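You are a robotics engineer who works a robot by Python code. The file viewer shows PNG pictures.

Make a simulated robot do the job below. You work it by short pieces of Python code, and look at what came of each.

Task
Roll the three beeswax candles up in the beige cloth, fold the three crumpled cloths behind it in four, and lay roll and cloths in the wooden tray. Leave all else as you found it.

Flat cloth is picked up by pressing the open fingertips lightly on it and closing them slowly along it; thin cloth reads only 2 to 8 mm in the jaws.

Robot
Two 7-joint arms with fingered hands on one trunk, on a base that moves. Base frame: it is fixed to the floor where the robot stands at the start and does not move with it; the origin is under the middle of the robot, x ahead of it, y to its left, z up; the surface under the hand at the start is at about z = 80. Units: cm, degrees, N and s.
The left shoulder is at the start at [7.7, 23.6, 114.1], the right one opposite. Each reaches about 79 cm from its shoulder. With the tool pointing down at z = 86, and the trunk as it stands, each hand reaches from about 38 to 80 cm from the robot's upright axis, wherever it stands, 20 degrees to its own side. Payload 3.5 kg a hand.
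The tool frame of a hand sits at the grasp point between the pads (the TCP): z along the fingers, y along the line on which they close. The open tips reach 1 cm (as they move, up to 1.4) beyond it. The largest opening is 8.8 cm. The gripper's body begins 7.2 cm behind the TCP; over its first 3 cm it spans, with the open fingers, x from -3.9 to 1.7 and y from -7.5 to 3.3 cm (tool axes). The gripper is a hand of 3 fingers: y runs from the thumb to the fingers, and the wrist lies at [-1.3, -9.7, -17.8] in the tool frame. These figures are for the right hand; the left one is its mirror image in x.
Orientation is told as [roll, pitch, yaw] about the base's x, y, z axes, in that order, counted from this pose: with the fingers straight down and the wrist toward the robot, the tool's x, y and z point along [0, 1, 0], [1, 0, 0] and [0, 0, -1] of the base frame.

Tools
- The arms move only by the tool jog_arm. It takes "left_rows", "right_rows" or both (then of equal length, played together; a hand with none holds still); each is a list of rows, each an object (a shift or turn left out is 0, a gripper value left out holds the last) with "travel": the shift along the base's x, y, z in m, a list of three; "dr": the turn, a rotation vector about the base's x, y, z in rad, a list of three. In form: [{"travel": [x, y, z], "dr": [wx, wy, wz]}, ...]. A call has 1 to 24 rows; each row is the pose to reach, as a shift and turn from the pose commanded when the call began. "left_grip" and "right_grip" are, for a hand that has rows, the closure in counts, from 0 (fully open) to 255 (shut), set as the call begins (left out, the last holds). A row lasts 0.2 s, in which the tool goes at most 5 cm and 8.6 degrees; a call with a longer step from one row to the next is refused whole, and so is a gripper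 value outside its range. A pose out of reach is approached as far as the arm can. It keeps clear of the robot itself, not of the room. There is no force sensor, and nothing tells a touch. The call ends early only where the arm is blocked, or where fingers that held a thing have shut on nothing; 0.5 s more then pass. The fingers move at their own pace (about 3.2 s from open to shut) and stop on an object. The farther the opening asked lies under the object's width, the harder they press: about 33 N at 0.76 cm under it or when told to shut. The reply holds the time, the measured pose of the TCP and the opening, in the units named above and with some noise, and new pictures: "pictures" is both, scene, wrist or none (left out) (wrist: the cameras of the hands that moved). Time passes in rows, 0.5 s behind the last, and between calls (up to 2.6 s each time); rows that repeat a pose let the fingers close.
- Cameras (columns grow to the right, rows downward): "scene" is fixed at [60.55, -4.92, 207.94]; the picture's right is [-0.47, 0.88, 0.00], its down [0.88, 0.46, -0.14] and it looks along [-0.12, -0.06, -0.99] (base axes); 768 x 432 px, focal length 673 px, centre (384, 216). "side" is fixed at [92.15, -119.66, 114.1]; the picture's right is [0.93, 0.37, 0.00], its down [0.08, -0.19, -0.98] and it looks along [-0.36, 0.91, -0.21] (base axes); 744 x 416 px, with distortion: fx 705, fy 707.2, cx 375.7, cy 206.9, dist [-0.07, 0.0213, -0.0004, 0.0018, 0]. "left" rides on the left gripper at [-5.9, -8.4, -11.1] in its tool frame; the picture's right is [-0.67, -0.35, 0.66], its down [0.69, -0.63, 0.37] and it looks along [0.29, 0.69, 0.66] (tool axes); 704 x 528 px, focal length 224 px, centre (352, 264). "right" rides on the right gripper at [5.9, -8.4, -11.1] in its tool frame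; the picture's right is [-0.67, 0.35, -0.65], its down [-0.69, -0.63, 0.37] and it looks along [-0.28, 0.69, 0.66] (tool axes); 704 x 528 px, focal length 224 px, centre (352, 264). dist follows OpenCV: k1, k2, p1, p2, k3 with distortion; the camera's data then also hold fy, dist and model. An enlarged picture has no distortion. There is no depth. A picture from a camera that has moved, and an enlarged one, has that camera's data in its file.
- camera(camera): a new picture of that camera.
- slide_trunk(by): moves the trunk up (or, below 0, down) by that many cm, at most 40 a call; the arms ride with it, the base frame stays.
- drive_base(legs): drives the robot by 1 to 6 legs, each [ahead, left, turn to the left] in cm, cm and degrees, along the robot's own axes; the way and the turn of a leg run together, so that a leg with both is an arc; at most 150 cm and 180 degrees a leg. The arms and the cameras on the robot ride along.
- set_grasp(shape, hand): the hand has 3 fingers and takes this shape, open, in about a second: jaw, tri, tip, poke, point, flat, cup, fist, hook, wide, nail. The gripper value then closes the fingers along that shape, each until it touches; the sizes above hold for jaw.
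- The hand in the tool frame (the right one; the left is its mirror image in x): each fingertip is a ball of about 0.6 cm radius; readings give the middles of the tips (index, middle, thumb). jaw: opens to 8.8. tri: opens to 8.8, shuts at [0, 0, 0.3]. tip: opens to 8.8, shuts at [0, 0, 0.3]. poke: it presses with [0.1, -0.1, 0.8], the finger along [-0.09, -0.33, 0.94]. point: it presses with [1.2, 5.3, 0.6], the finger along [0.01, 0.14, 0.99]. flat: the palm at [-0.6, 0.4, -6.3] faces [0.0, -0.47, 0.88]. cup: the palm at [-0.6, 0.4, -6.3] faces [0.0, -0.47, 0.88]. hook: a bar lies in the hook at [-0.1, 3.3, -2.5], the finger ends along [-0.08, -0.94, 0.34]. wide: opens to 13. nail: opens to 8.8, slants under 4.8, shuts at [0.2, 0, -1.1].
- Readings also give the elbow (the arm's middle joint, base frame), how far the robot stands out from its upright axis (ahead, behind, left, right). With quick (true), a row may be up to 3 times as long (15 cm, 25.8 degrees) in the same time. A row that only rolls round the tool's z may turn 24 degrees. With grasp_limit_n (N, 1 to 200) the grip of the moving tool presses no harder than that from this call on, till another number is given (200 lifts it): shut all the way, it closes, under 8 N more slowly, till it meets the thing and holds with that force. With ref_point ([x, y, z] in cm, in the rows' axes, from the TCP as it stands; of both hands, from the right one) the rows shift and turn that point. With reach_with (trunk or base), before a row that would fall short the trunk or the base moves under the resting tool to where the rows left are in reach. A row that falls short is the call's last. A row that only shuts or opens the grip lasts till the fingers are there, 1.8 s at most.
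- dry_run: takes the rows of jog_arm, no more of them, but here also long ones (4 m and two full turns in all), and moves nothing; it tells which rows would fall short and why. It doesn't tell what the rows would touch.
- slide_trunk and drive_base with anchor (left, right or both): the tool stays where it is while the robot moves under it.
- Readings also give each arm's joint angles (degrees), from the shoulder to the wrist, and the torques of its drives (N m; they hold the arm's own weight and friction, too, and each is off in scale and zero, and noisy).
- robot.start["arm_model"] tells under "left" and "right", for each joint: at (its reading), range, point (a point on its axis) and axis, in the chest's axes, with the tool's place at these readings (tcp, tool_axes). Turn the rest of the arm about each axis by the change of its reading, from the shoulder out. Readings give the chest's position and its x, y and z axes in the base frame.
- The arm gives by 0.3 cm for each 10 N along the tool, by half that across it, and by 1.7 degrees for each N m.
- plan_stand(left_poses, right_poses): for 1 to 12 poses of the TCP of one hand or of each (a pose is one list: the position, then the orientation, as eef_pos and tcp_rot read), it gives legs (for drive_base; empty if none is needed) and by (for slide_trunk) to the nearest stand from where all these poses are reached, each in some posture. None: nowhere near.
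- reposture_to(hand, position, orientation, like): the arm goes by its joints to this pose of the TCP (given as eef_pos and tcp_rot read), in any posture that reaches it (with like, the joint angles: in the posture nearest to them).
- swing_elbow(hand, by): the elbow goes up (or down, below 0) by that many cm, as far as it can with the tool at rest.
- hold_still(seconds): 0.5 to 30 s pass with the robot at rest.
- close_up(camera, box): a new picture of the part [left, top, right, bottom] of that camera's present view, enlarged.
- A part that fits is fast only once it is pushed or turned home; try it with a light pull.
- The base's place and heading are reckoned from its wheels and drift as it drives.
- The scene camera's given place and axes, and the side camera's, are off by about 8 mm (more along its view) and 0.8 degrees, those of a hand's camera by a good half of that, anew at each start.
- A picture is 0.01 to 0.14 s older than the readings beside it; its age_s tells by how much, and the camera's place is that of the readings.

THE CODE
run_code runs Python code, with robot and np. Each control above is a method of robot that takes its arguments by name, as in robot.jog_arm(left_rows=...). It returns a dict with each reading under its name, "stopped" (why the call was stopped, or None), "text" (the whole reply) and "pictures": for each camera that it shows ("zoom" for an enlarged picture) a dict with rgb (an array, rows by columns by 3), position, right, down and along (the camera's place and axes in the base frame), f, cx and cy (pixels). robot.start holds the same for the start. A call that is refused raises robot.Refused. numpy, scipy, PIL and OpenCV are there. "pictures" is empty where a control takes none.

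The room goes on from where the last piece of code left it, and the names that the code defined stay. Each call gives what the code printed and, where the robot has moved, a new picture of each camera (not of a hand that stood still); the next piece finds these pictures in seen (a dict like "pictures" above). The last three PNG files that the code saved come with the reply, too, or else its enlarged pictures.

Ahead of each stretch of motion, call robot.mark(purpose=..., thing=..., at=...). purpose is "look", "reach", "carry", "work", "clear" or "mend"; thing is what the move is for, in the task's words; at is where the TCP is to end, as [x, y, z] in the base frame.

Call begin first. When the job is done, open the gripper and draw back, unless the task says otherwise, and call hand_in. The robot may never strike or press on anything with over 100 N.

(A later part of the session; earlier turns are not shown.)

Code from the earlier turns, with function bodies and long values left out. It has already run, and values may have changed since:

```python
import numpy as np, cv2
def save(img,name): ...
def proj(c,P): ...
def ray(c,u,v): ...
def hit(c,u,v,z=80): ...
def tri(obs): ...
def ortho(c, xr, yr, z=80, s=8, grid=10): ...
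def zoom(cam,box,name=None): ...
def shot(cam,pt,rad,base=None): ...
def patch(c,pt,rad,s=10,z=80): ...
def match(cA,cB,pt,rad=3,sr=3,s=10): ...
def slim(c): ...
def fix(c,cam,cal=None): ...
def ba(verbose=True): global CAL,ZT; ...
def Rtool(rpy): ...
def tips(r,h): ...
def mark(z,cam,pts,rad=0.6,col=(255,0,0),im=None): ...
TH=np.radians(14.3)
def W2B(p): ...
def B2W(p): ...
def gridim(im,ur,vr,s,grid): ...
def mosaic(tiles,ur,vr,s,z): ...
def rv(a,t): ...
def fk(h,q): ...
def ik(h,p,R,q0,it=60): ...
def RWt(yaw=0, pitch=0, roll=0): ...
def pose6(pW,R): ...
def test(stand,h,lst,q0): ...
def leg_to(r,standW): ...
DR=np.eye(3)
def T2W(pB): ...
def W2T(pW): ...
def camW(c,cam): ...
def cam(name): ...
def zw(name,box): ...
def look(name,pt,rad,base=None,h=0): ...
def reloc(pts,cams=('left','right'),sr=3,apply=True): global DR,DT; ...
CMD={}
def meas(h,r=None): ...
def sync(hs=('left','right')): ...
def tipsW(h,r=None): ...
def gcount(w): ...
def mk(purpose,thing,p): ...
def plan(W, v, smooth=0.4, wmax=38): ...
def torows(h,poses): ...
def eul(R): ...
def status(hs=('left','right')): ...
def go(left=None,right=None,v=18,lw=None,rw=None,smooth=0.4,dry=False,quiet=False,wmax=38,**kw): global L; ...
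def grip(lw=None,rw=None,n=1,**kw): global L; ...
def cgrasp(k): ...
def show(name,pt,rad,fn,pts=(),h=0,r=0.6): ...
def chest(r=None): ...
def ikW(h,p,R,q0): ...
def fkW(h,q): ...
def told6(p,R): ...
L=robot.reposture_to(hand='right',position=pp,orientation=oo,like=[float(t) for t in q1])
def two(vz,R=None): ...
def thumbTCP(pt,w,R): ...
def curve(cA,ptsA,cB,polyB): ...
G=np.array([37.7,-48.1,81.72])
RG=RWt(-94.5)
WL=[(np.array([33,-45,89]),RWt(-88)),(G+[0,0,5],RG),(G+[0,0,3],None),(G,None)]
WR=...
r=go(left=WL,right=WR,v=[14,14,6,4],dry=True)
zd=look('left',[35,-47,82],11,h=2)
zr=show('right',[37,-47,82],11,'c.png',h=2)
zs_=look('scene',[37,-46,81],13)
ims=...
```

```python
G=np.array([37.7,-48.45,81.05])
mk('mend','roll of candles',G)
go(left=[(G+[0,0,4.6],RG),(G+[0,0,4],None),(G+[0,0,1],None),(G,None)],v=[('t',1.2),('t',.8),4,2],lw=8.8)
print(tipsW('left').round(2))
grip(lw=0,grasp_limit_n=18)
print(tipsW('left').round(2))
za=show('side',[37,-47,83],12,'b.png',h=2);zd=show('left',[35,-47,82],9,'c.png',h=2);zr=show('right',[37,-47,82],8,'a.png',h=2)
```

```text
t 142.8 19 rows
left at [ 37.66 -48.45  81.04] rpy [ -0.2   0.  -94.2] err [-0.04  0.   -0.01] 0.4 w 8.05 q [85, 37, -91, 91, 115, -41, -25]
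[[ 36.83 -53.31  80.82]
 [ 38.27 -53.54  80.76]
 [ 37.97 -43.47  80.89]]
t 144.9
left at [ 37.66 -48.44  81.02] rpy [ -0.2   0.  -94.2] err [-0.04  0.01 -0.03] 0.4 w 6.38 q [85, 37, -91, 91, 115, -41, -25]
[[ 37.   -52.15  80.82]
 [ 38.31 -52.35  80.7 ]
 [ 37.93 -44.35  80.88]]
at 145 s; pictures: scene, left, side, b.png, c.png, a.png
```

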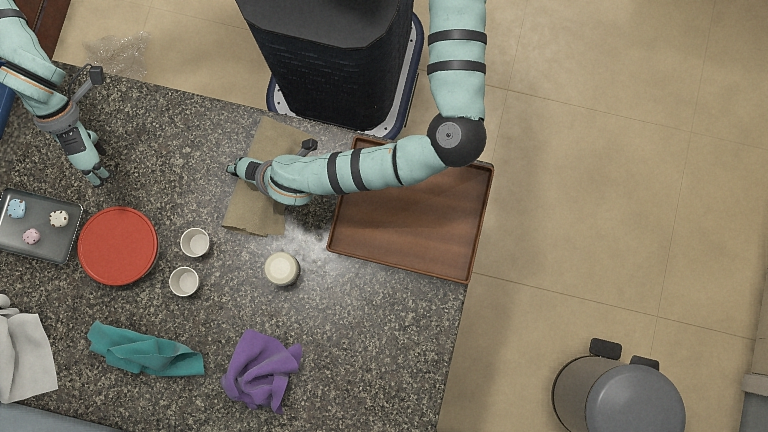

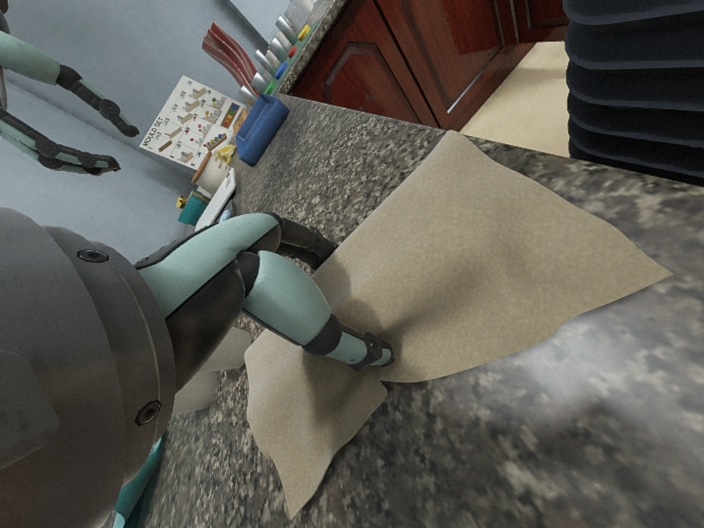

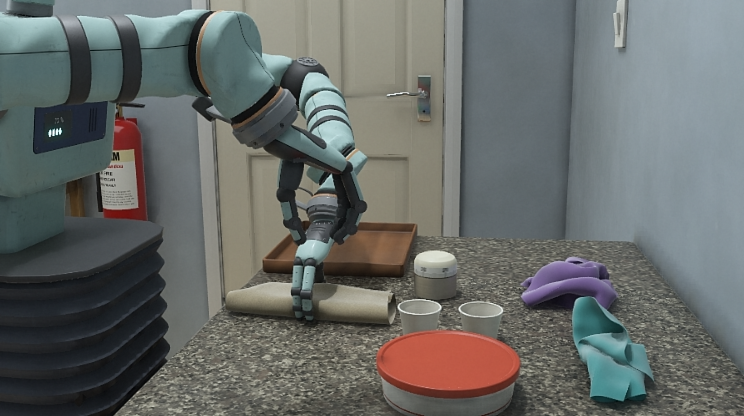

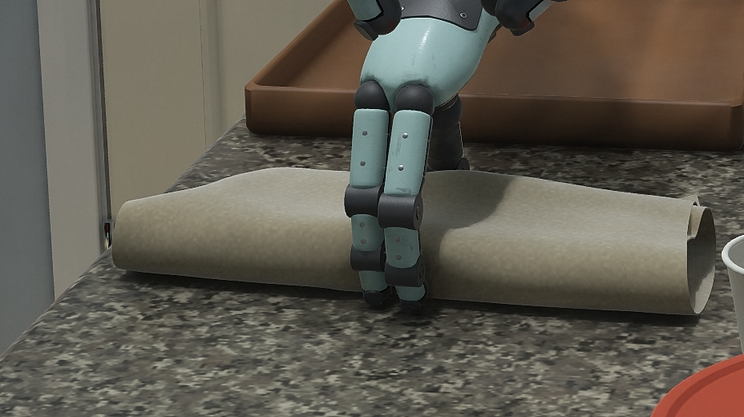

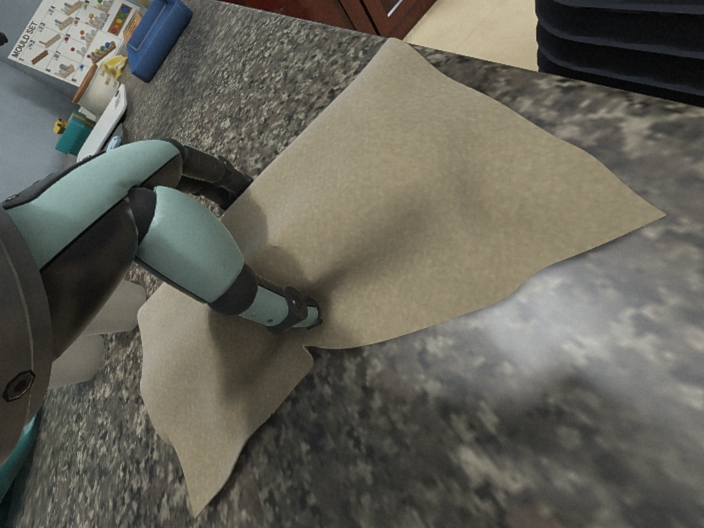

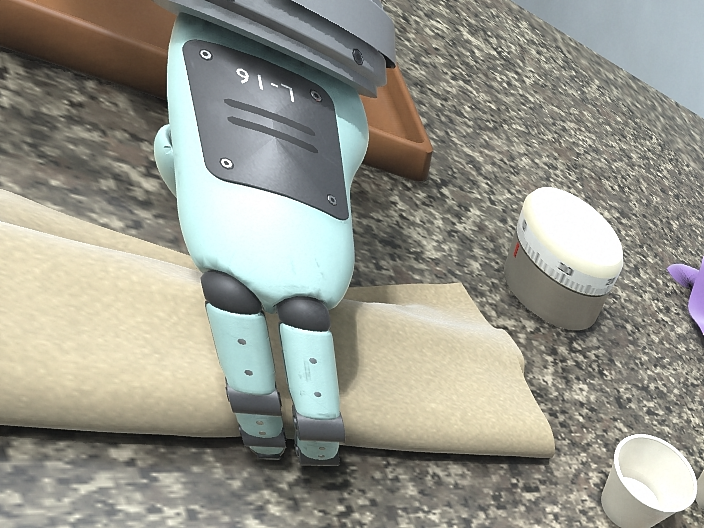

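```python
go(left=[(G+[0,0,1.5],None)],v=1.5)
print(tipsW('left').round(2))
za=show('side',[37,-47,83],12,'b.png',h=2);zd=show('left',[35,-47,82],9,'c.png',h=2);zr=show('right',[37,-47,82],8,'a.png',h=2)
```

```text
t 146.7 7 rows
left at [ 37.72 -48.47  82.55] rpy [ -0.2   0.  -94.2] err [ 0.02 -0.02  0.  ] 0.4 w 6.4 q [86, 38, -90, 92, 116, -42, -23]
[[ 37.06 -52.19  82.35]
 [ 38.51 -52.36  82.24]
 [ 37.99 -44.38  82.41]]
at 147 s; pictures: scene, left, side, b.png, c.png, a.png
```

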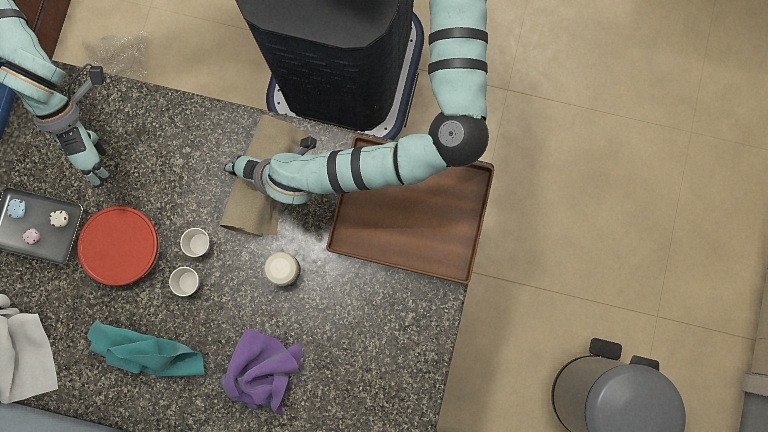

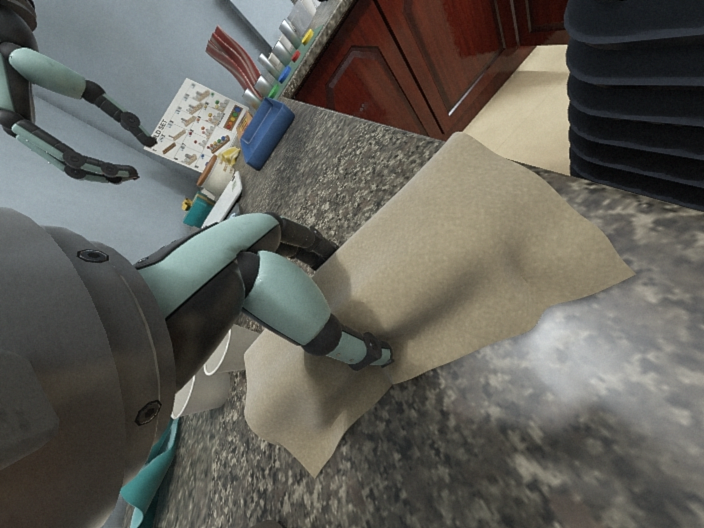

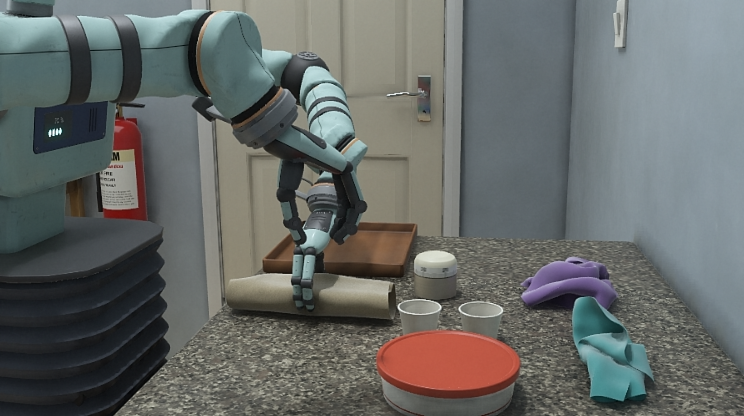

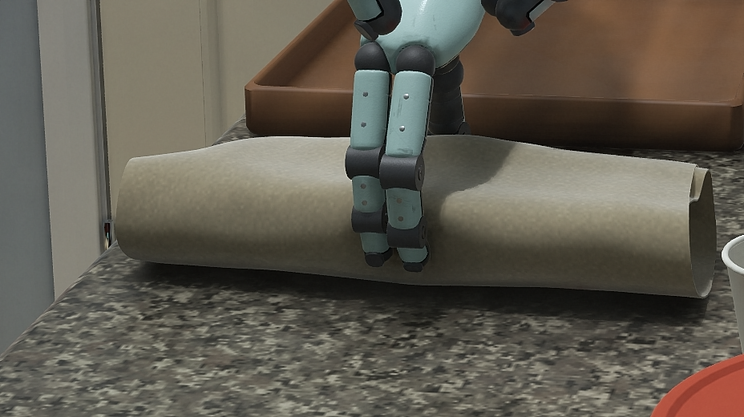

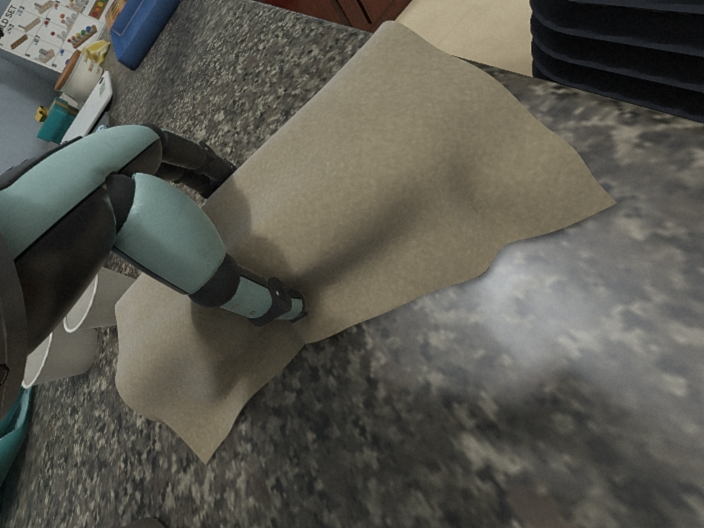

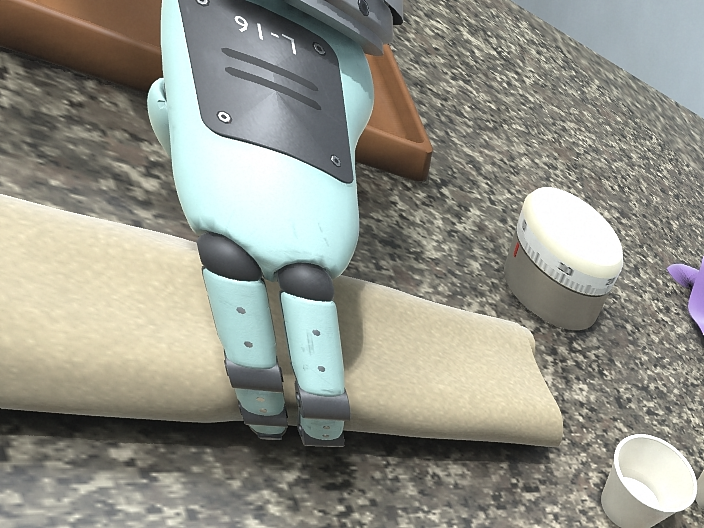

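```python
mk('work','roll of candles',G+[0,-1,5])
go(left=[(G+[0,-1,5],RWt(-91,0))],v=2.5)
print(tipsW('left').round(2))
za=show('side',[37,-47,85],12,'b.png',h=4);zd=show('left',[35,-47,85],10,'c.png',h=3);zs_=show('scene',[37,-46,84],13,'a.png')
```

```text
t 149.5 10 rows
left at [ 37.69 -49.45  86.01] rpy [ -0.1   0.1 -91.2] err [-0.01 -0.   -0.04] 0.2 w 6.4 q [93, 40, -92, 96, 115, -41, -15]
[[ 37.23 -53.19  85.8 ]
 [ 38.64 -53.24  85.63]
 [ 37.75 -45.35  85.88]]
at 150 s; pictures: scene, left, side, b.png, c.png, a.png
```

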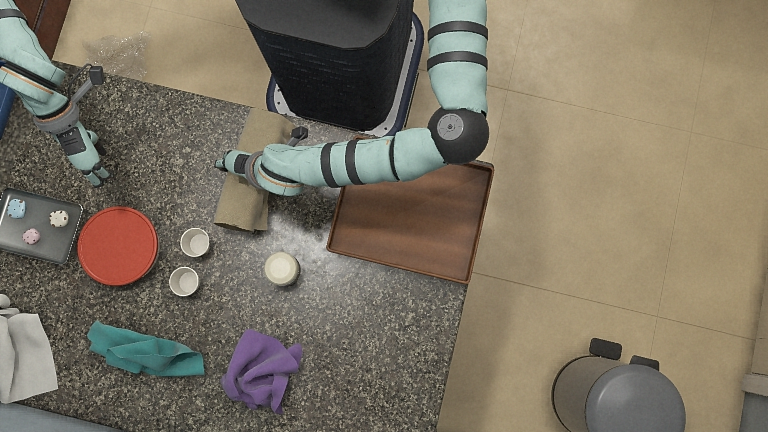

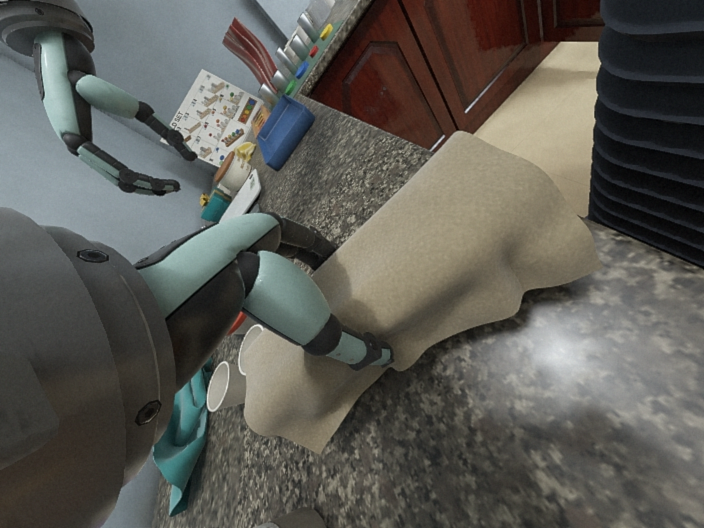

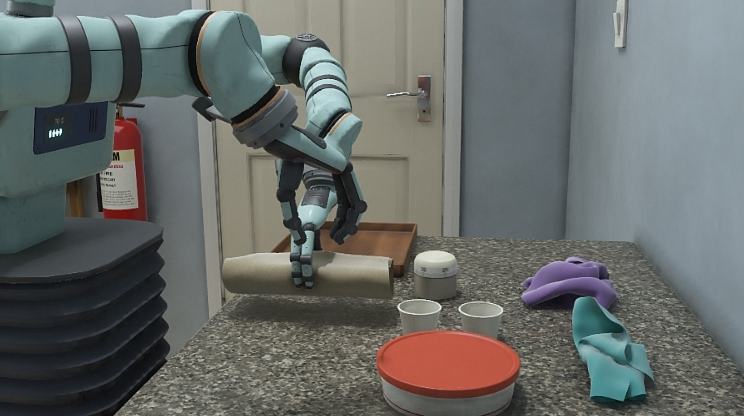

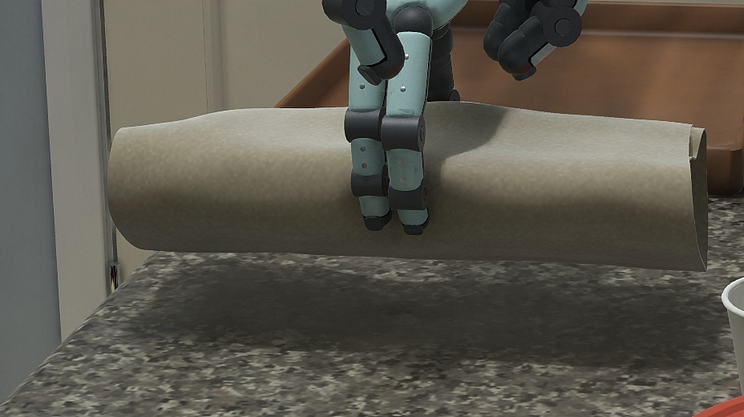

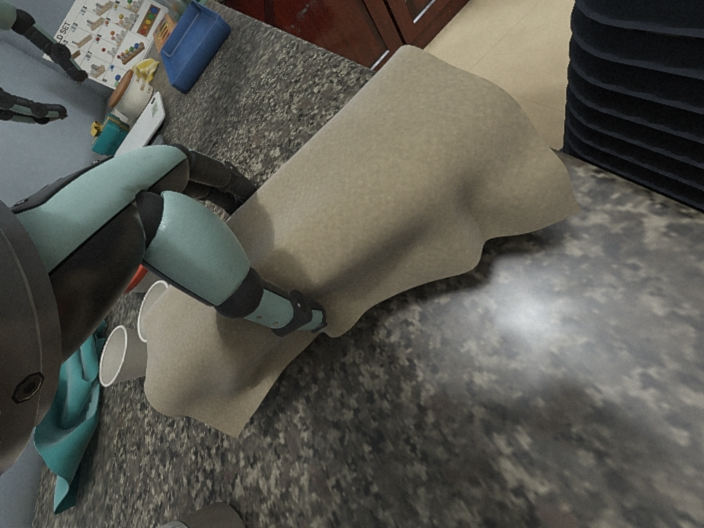

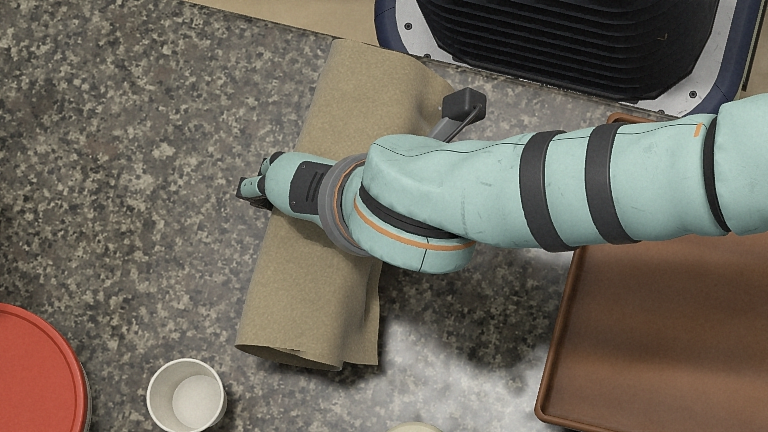

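```python
pts=[([37.7,-46.2,84.8],-35),([37.7,-44.6,82.8],-37),([37.7,-42.6,81.3],-35),([37.7,-41.9,81.0],-28),([37.7,-41.9,80.95],-14),([37.7,-41.9,80.95],0)]
def tT(pt,R): return np.array(pt,float)-R@np.array([0.03,-4.1,0.15])
WL=[(tT(p,RWt(-91,a)),RWt(-91,a)) for p,a in pts]
r=go(left=WL,v=3,dry=True,wmax=25)
assert 'every row' in r['text']
mk('work','roll of candles',WL[-1][0])
go(left=WL[:4],v=3,wmax=25)
zd=show('left',[35,-45,82],10,'a.png',h=3)
go(left=WL[4:],v=3,wmax=25)
print(tipsW('left').round(2))
za=show('side',[37,-46,82],12,'b.png',h=3);zd=show('left',[35,-45,82],10,'c.png',h=3)
```

```text
25 rows; every row is in reach
left fingertips at the last pose, as now bent (base frame): [[48.1, -39.5, 80.8], [49.6, -39.2, 80.8], [46.9, -31.8, 80.9]]
t 153.6 19 rows
left at [ 37.63 -45.37  83.07] rpy [ -0.2 -28.2 -90.9] err [0.02 0.08 0.01] 0.3 w 6.3 q [56, 46, -63, 94, 134, -41, -59]
t 156.0 8 rows
left at [ 37.62 -45.98  81.08] rpy [ -0.1  -0.1 -90.9] err [ 0.03  0.02 -0.02] 0.2 w 3.08 q [83, 42, -90, 95, 111, -40, -21]
[[ 37.04 -48.05  80.8 ]
 [ 38.48 -47.79  80.87]
 [ 37.77 -43.7   80.87]]
at 157 s; pictures: scene, left, side, a.png, b.png, c.png
```

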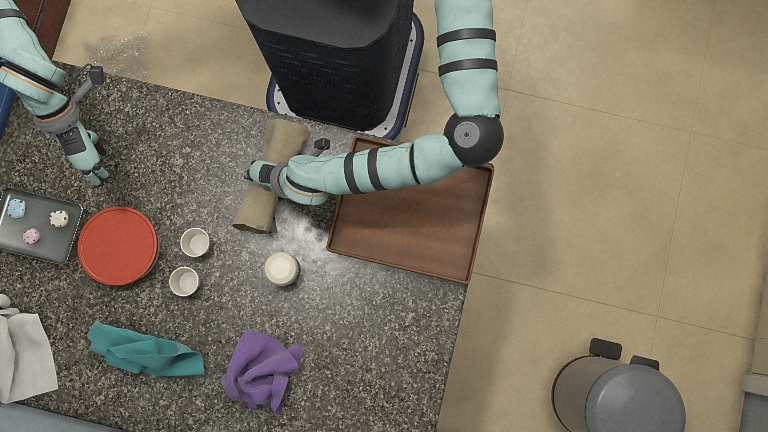

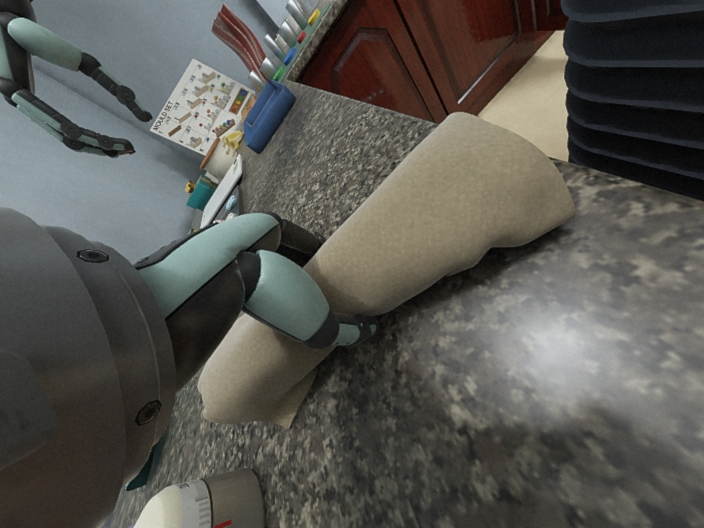

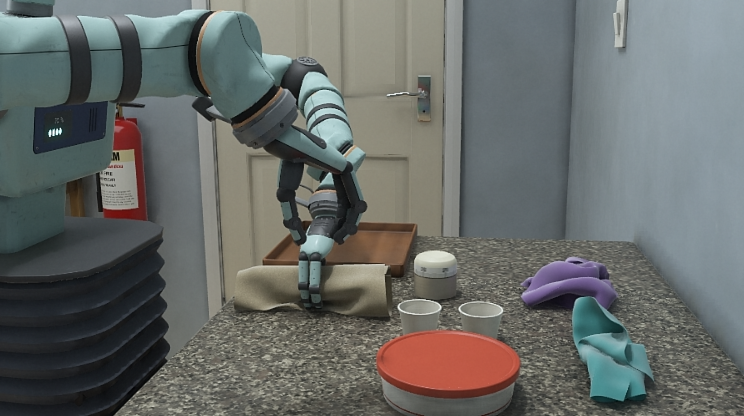

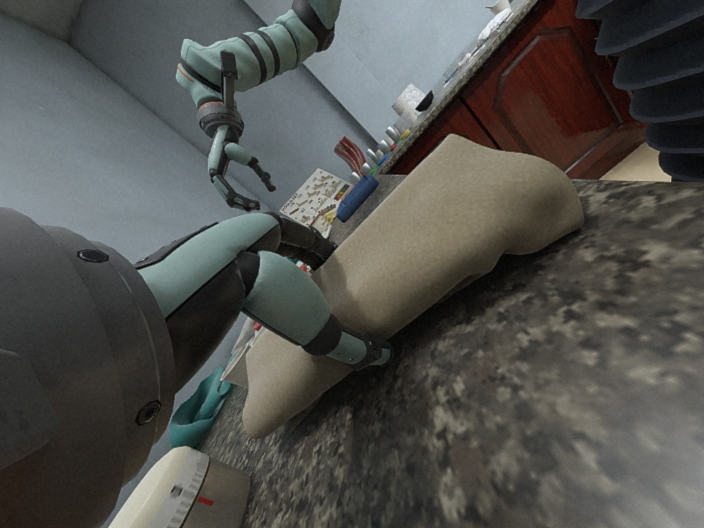

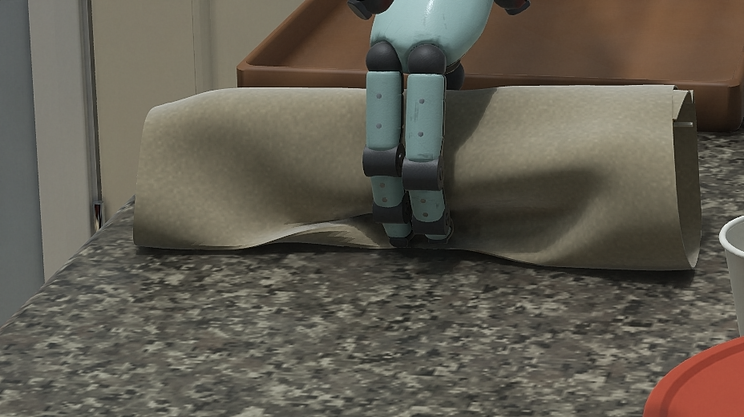

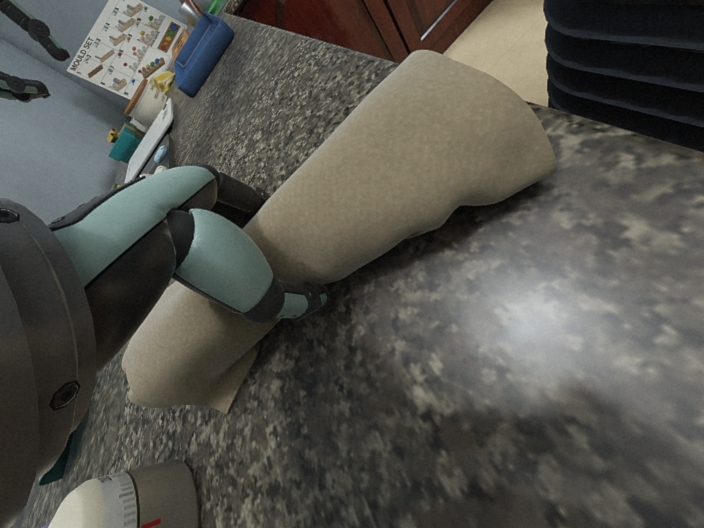

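```python
p0=CMD['left'][0]
mk('clear','roll of candles',p0+[0,0,12])
go(left=[(p0+[0,0,.3],None),(p0+[0,0,.5],None),(p0+[0,0,5],None),(p0+[1,5,12],RWt(-70))],v=[('t',.4),('t',1.6),6,12],lw=8.8)
za=show('side',[37,-46,82],12,'b.png',h=3);zd=show('left',[35,-45,82],11,'c.png',h=3);zs_=show('scene',[37,-46,81],13,'a.png')
```

```text
t 162.1 20 rows
left at [ 38.59 -40.98  93.12] rpy [  0.2  -0.2 -70.3] err [-0.01  0.02  0.02] 0.4 w 8.22 q [100, 59, -94, 113, 102, -39, 14]
at 162 s; pictures: scene, left, side, b.png, c.png, a.png
```

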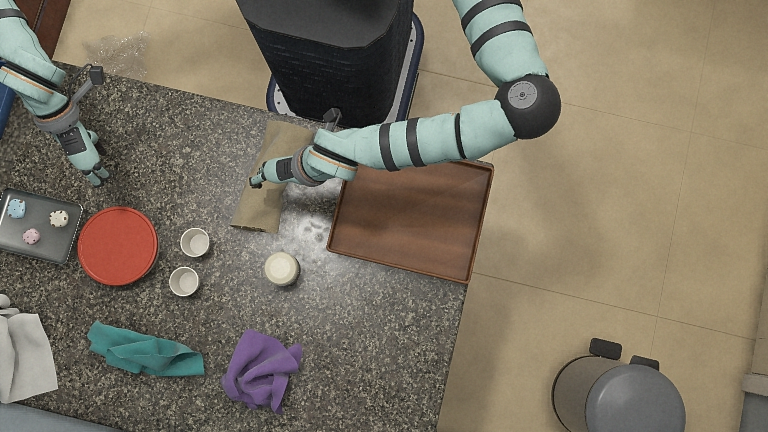

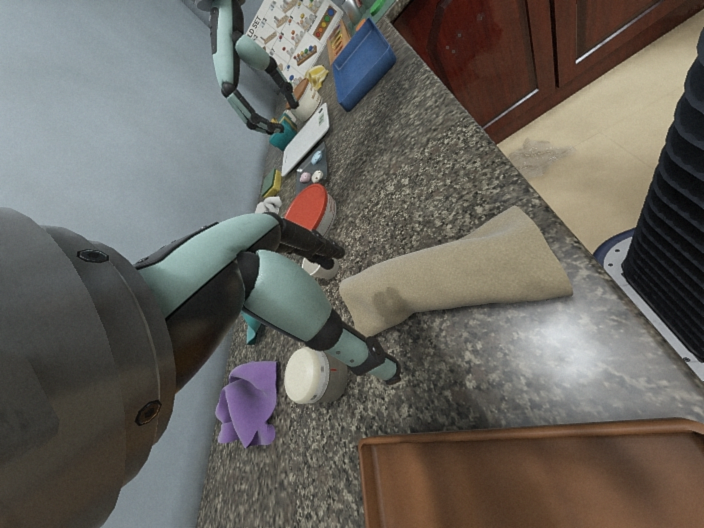

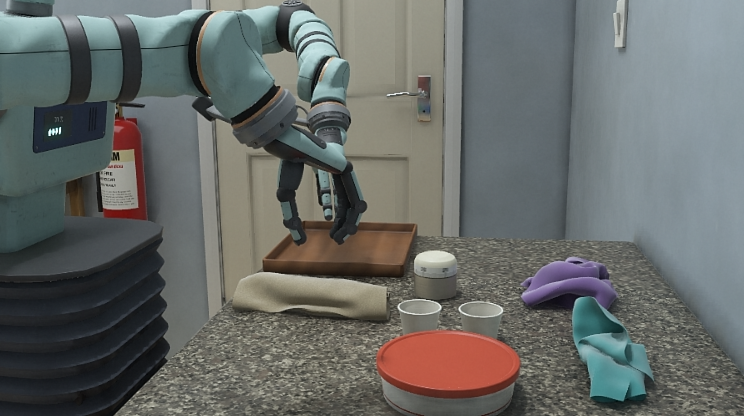

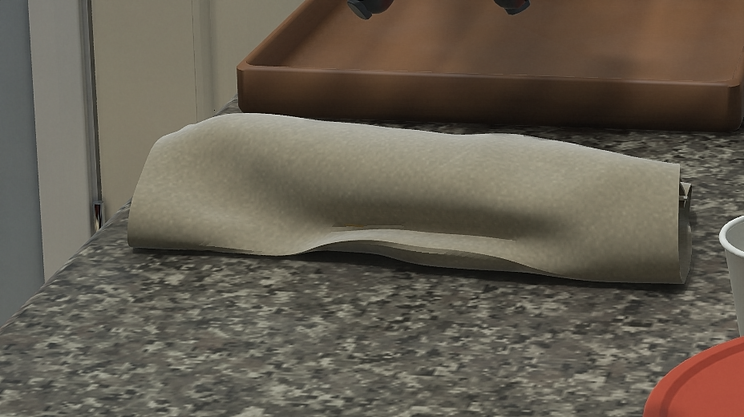

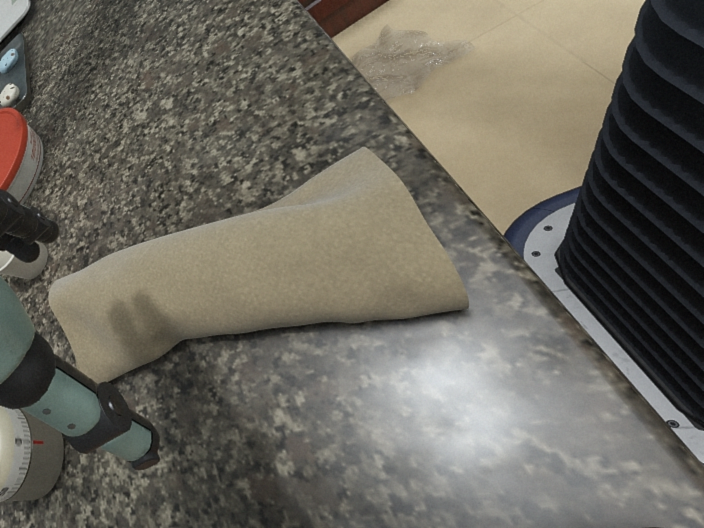

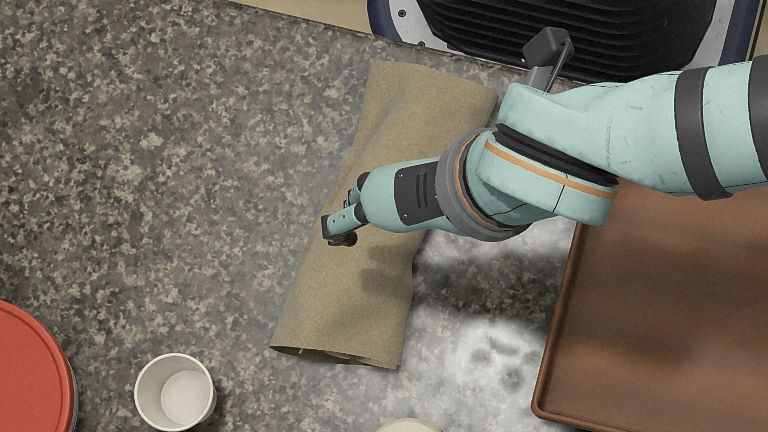

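```python
PC=[73,-39,82]
z1=show('scene',PC,9,'a.png',h=1);z2=show('left',PC,8,'b.png',h=3);z3=show('right',PC,8,'c.png',h=3)
z4=look('side',PC,8,h=3)
OLDP=[z1,z2,z3,z4]
```

```text
at 162 s; pictures: a.png, b.png, c.png
```

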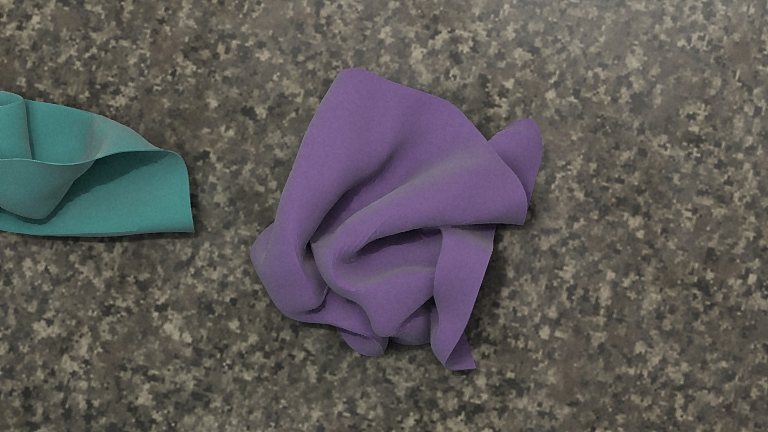

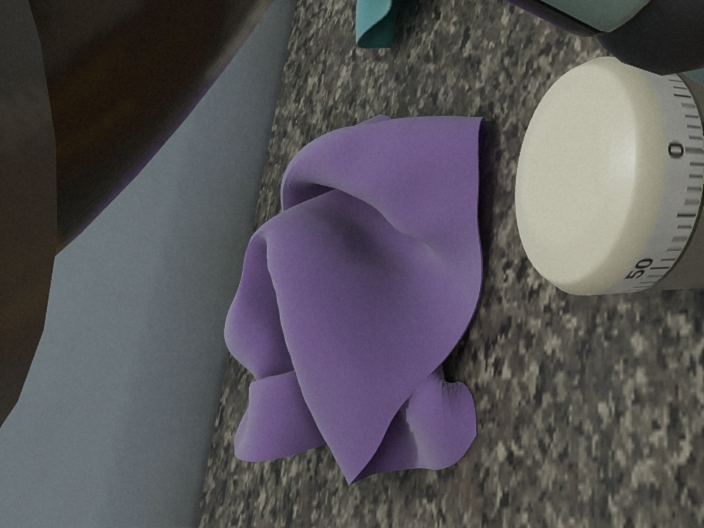

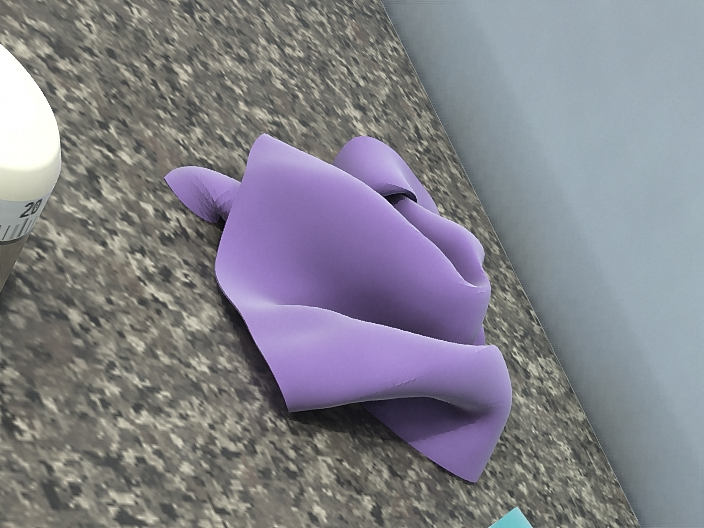

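```python
save(z4['rgb'],'a.png');zt=show('right',[76,-61,82],11,'b.png',h=2);zw_=show('right',[80,-86,82],12,'c.png',h=2)
```

```text
at 162 s; pictures: a.png, b.png, c.png
```

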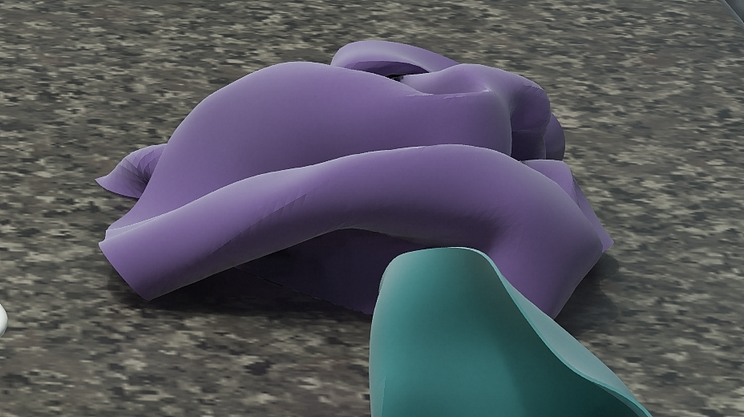

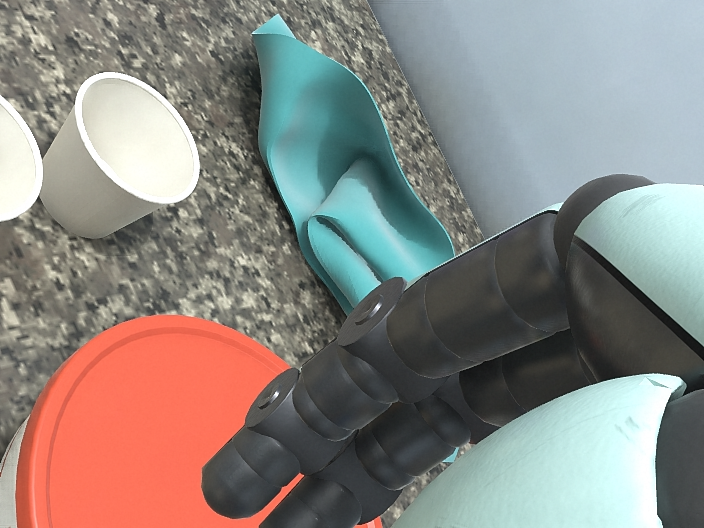

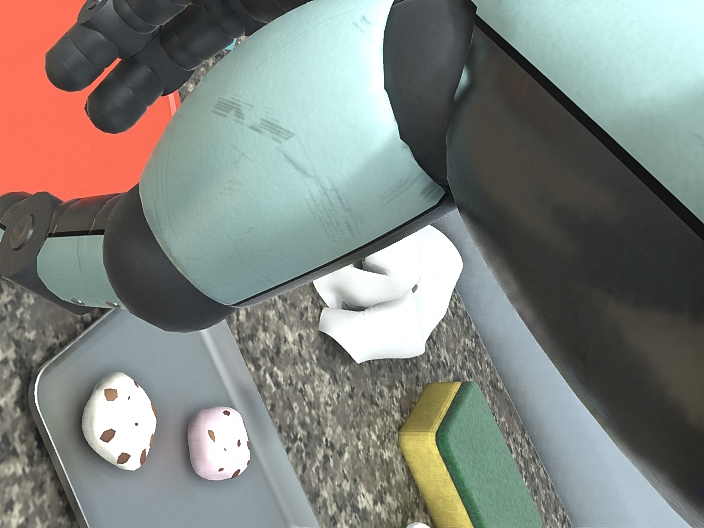

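```python
def pz(p,R): a,b=told6(p,R);return a+b
r=robot.plan_stand(left_poses=[pz([76,-8,81],RWt(0))],right_poses=[pz([76,-30,81],RWt(0))]);print(r['text'])
# column's front from the pictures
zs0=cam('scene');zd0=cam('side')
def standW(): 
    x,y,h=L['robot x, y, heading'];return T2W([x,y,0])[:2],h-np.degrees(TH)+np.degrees(np.arctan2(DR[1,0],DR[0,0]))
print(standW())
z=show('side',[12,-55,85],12,'a.png',h=12)
z=show('scene',[14,-46,85],20,'b.png',h=3)
```

```text
legs: [[37.5, 67.5, 0.0], [0.0, 0.0, -15.0]]
by: -20.0
(array([ -8.28450006, -45.59135879]), np.float64(-0.266228029901731))
at 162 s; pictures: scene, side, a.png, b.png
```

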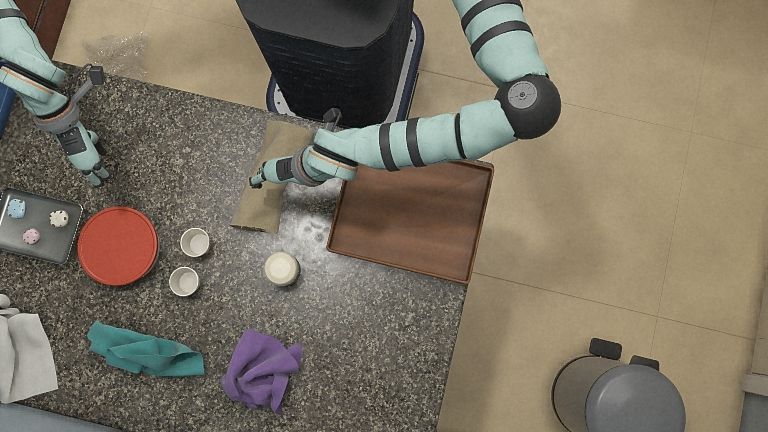

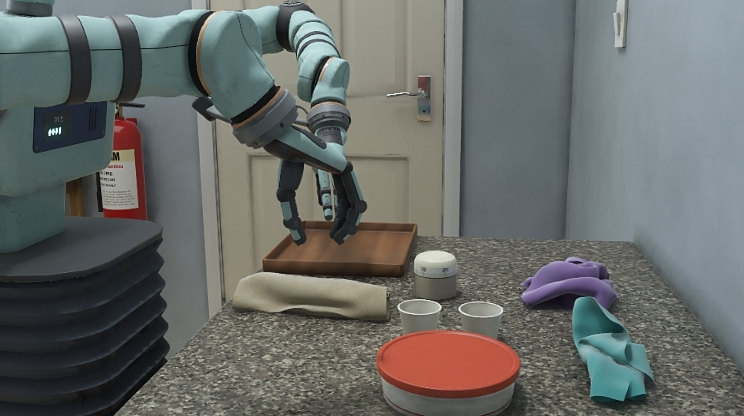

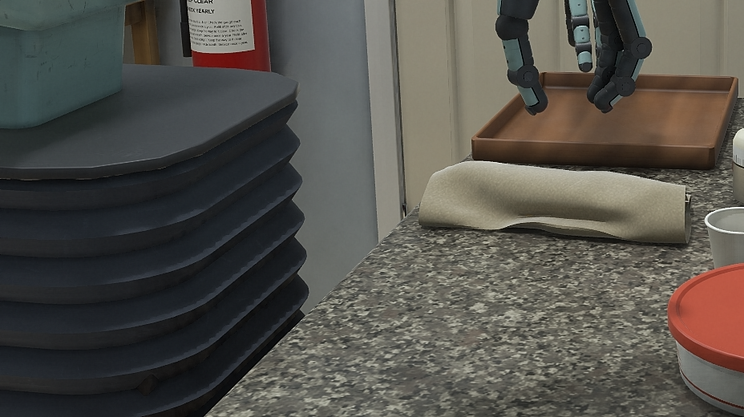

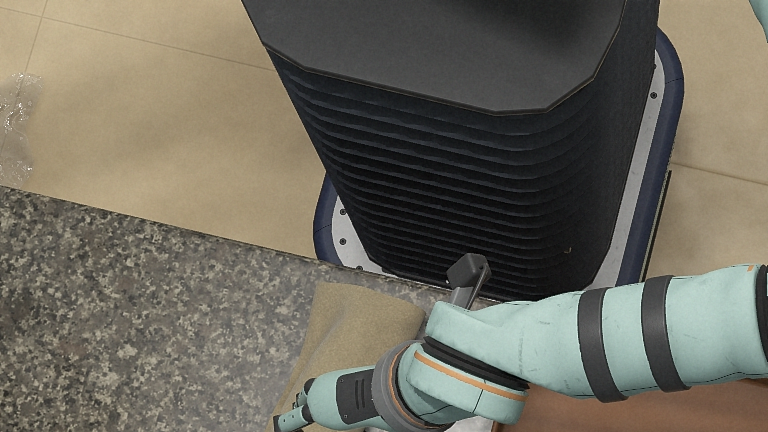

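```python
zsd=look('side',[12,-55,85],12,h=12)
curve(z,[(305,68),(400,90),(495,111)],zsd,[(0,178),(150,172),(215,146),(296,95)])
print([hit(z,400,90,zz).round(1) for zz in(86,90,94)])
zl=cam('left');print([hit(zl,595,255,zz).round(1) for zz in(15,20,25)],[hit(zl,704,385,zz).round(1) for zz in(15,20,25)])
print([hit(z,313,240,zz).round(1) for zz in(15,20,25)],[hit(z,497,430,zz).round(1) for zz in(15,20,25)])
```

```text
(305, 68) [ 10.8  -54.03  87.16] [0.01, 0.01]
(400, 90) [ 10.81 -46.04  87.15] [0.01, 0.01]
(495, 111) [ 10.74 -38.1   87.29] [0.02, 0.02]
[array([ 10.4, -46.3,  86. ]), array([ 11.9, -45.4,  90. ]), array([ 13.4, -44.5,  94. ])]
[array([  9. , -65.5,  15. ]), array([ 10.2, -63.7,  20. ]), array([ 11.4, -62. ,  25. ])] [array([  9.7, -31.8,  15. ]), array([ 10.8, -31.9,  20. ]), array([ 11.9, -32. ,  25. ])]
[array([  5.3, -67.5,  15. ]), array([  6.7, -66.3,  20. ]), array([  8., -65.,  25.])] [array([ 23.7, -38.7,  15. ]), array([ 24.6, -38.2,  20. ]), array([ 25.4, -37.7,  25. ])]
at 162 s; pictures: 521_zoom.png
```

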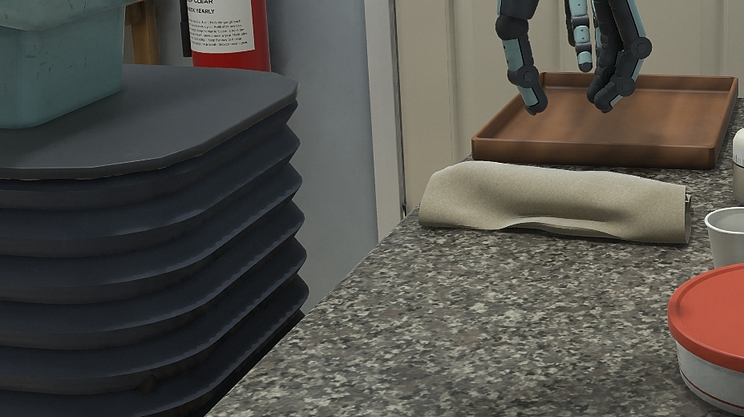

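```python
def drive_to(u,v,hd=0):
    global L
    p,h=standW();d=np.array([u,v])-p;dh=hd-h;a=np.radians(h+dh/2);t=np.radians(dh)
    k=1 if abs(t)<1e-6 else (t/2)/np.sin(t/2)
    lg=[float(k*(np.cos(a)*d[0]+np.sin(a)*d[1])),float(k*(-np.sin(a)*d[0]+np.cos(a)*d[1])),float(dh)];print(lg)
    L=robot.drive_base(legs=[lg]);print(L['stopped'],L['time_s'],standW())
mk('reach','purple cloth',[66.5,-33.5,82])
drive_to(-1,-22,-0.3)
GP2=[(54,-10),(54,-20),(54,-30),(62,-12),(62,-22),(70,-12),(70,-24),(53,-48),(61,-48),(67,-53),(62,-32),(68,-62),(84,-58),(44,-71),(37,-71)]
reloc(GP2);sync();status();print(standW())
z2=show('left',PC,8,'b.png',h=3);z3=show('right',PC,8,'c.png',h=3);z1=show('scene',PC,9,'a.png',h=1)
```

```text
[7.1678403960484465, 23.627065670680256, -0.03377197009826899]
None 164.4 (array([ -0.92589977, -21.9169295 ]), np.float64(0.13377197009826758))
left (54, -10) 0.96 [0.06 0.1 ]
left (54, -30) 0.81 [0.07 0.09]
left (62, -12) 0.97 [0.07 0.11]
left (70, -12) 0.97 [0.08 0.12]
left (67, -53) 0.92 [0.08 0.15]
left (44, -71) 0.96 [0.11 0.13]
left (37, -71) 0.97 [0.1  0.11]
right (54, -10) 0.96 [0.06 0.42]
right (54, -20) 0.96 [0.07 0.41]
right (54, -30) 0.81 [0.08 0.4 ]
right (62, -12) 0.96 [0.06 0.43]
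right (62, -22) 0.96 [0.08 0.41]
right (70, -12) 0.95 [0.05 0.43]
right (70, -24) 0.95 [0.07 0.41]
right (53, -48) 0.95 [0.12 0.38]
right (61, -48) 0.64 [0.13 0.39]
right (62, -32) 0.97 [0.08 0.4 ]
turn 0.08547515897899759 res [0.04078534 0.18917188] 0.10054149393941342
left at [ 45.69 -16.56  93.08] rpy [ -0.    0.1 -69.5] err [0. 0. 0.] 0.0 w 8.22 q [100, 59, -94, 113, 102, -39, 15]
right at [ 51.29 -46.57  97.01] rpy [ 0.2  0.  30. ] err [0. 0. 0.] 0.0 w 2.6 q [63, 80, -49, 113, 97, -66, 39]
(array([ -0.85857235, -21.71948348]), np.float64(0.2192471290772653))
at 164 s; pictures: scene, right, left, side, b.png, c.png, a.png
```

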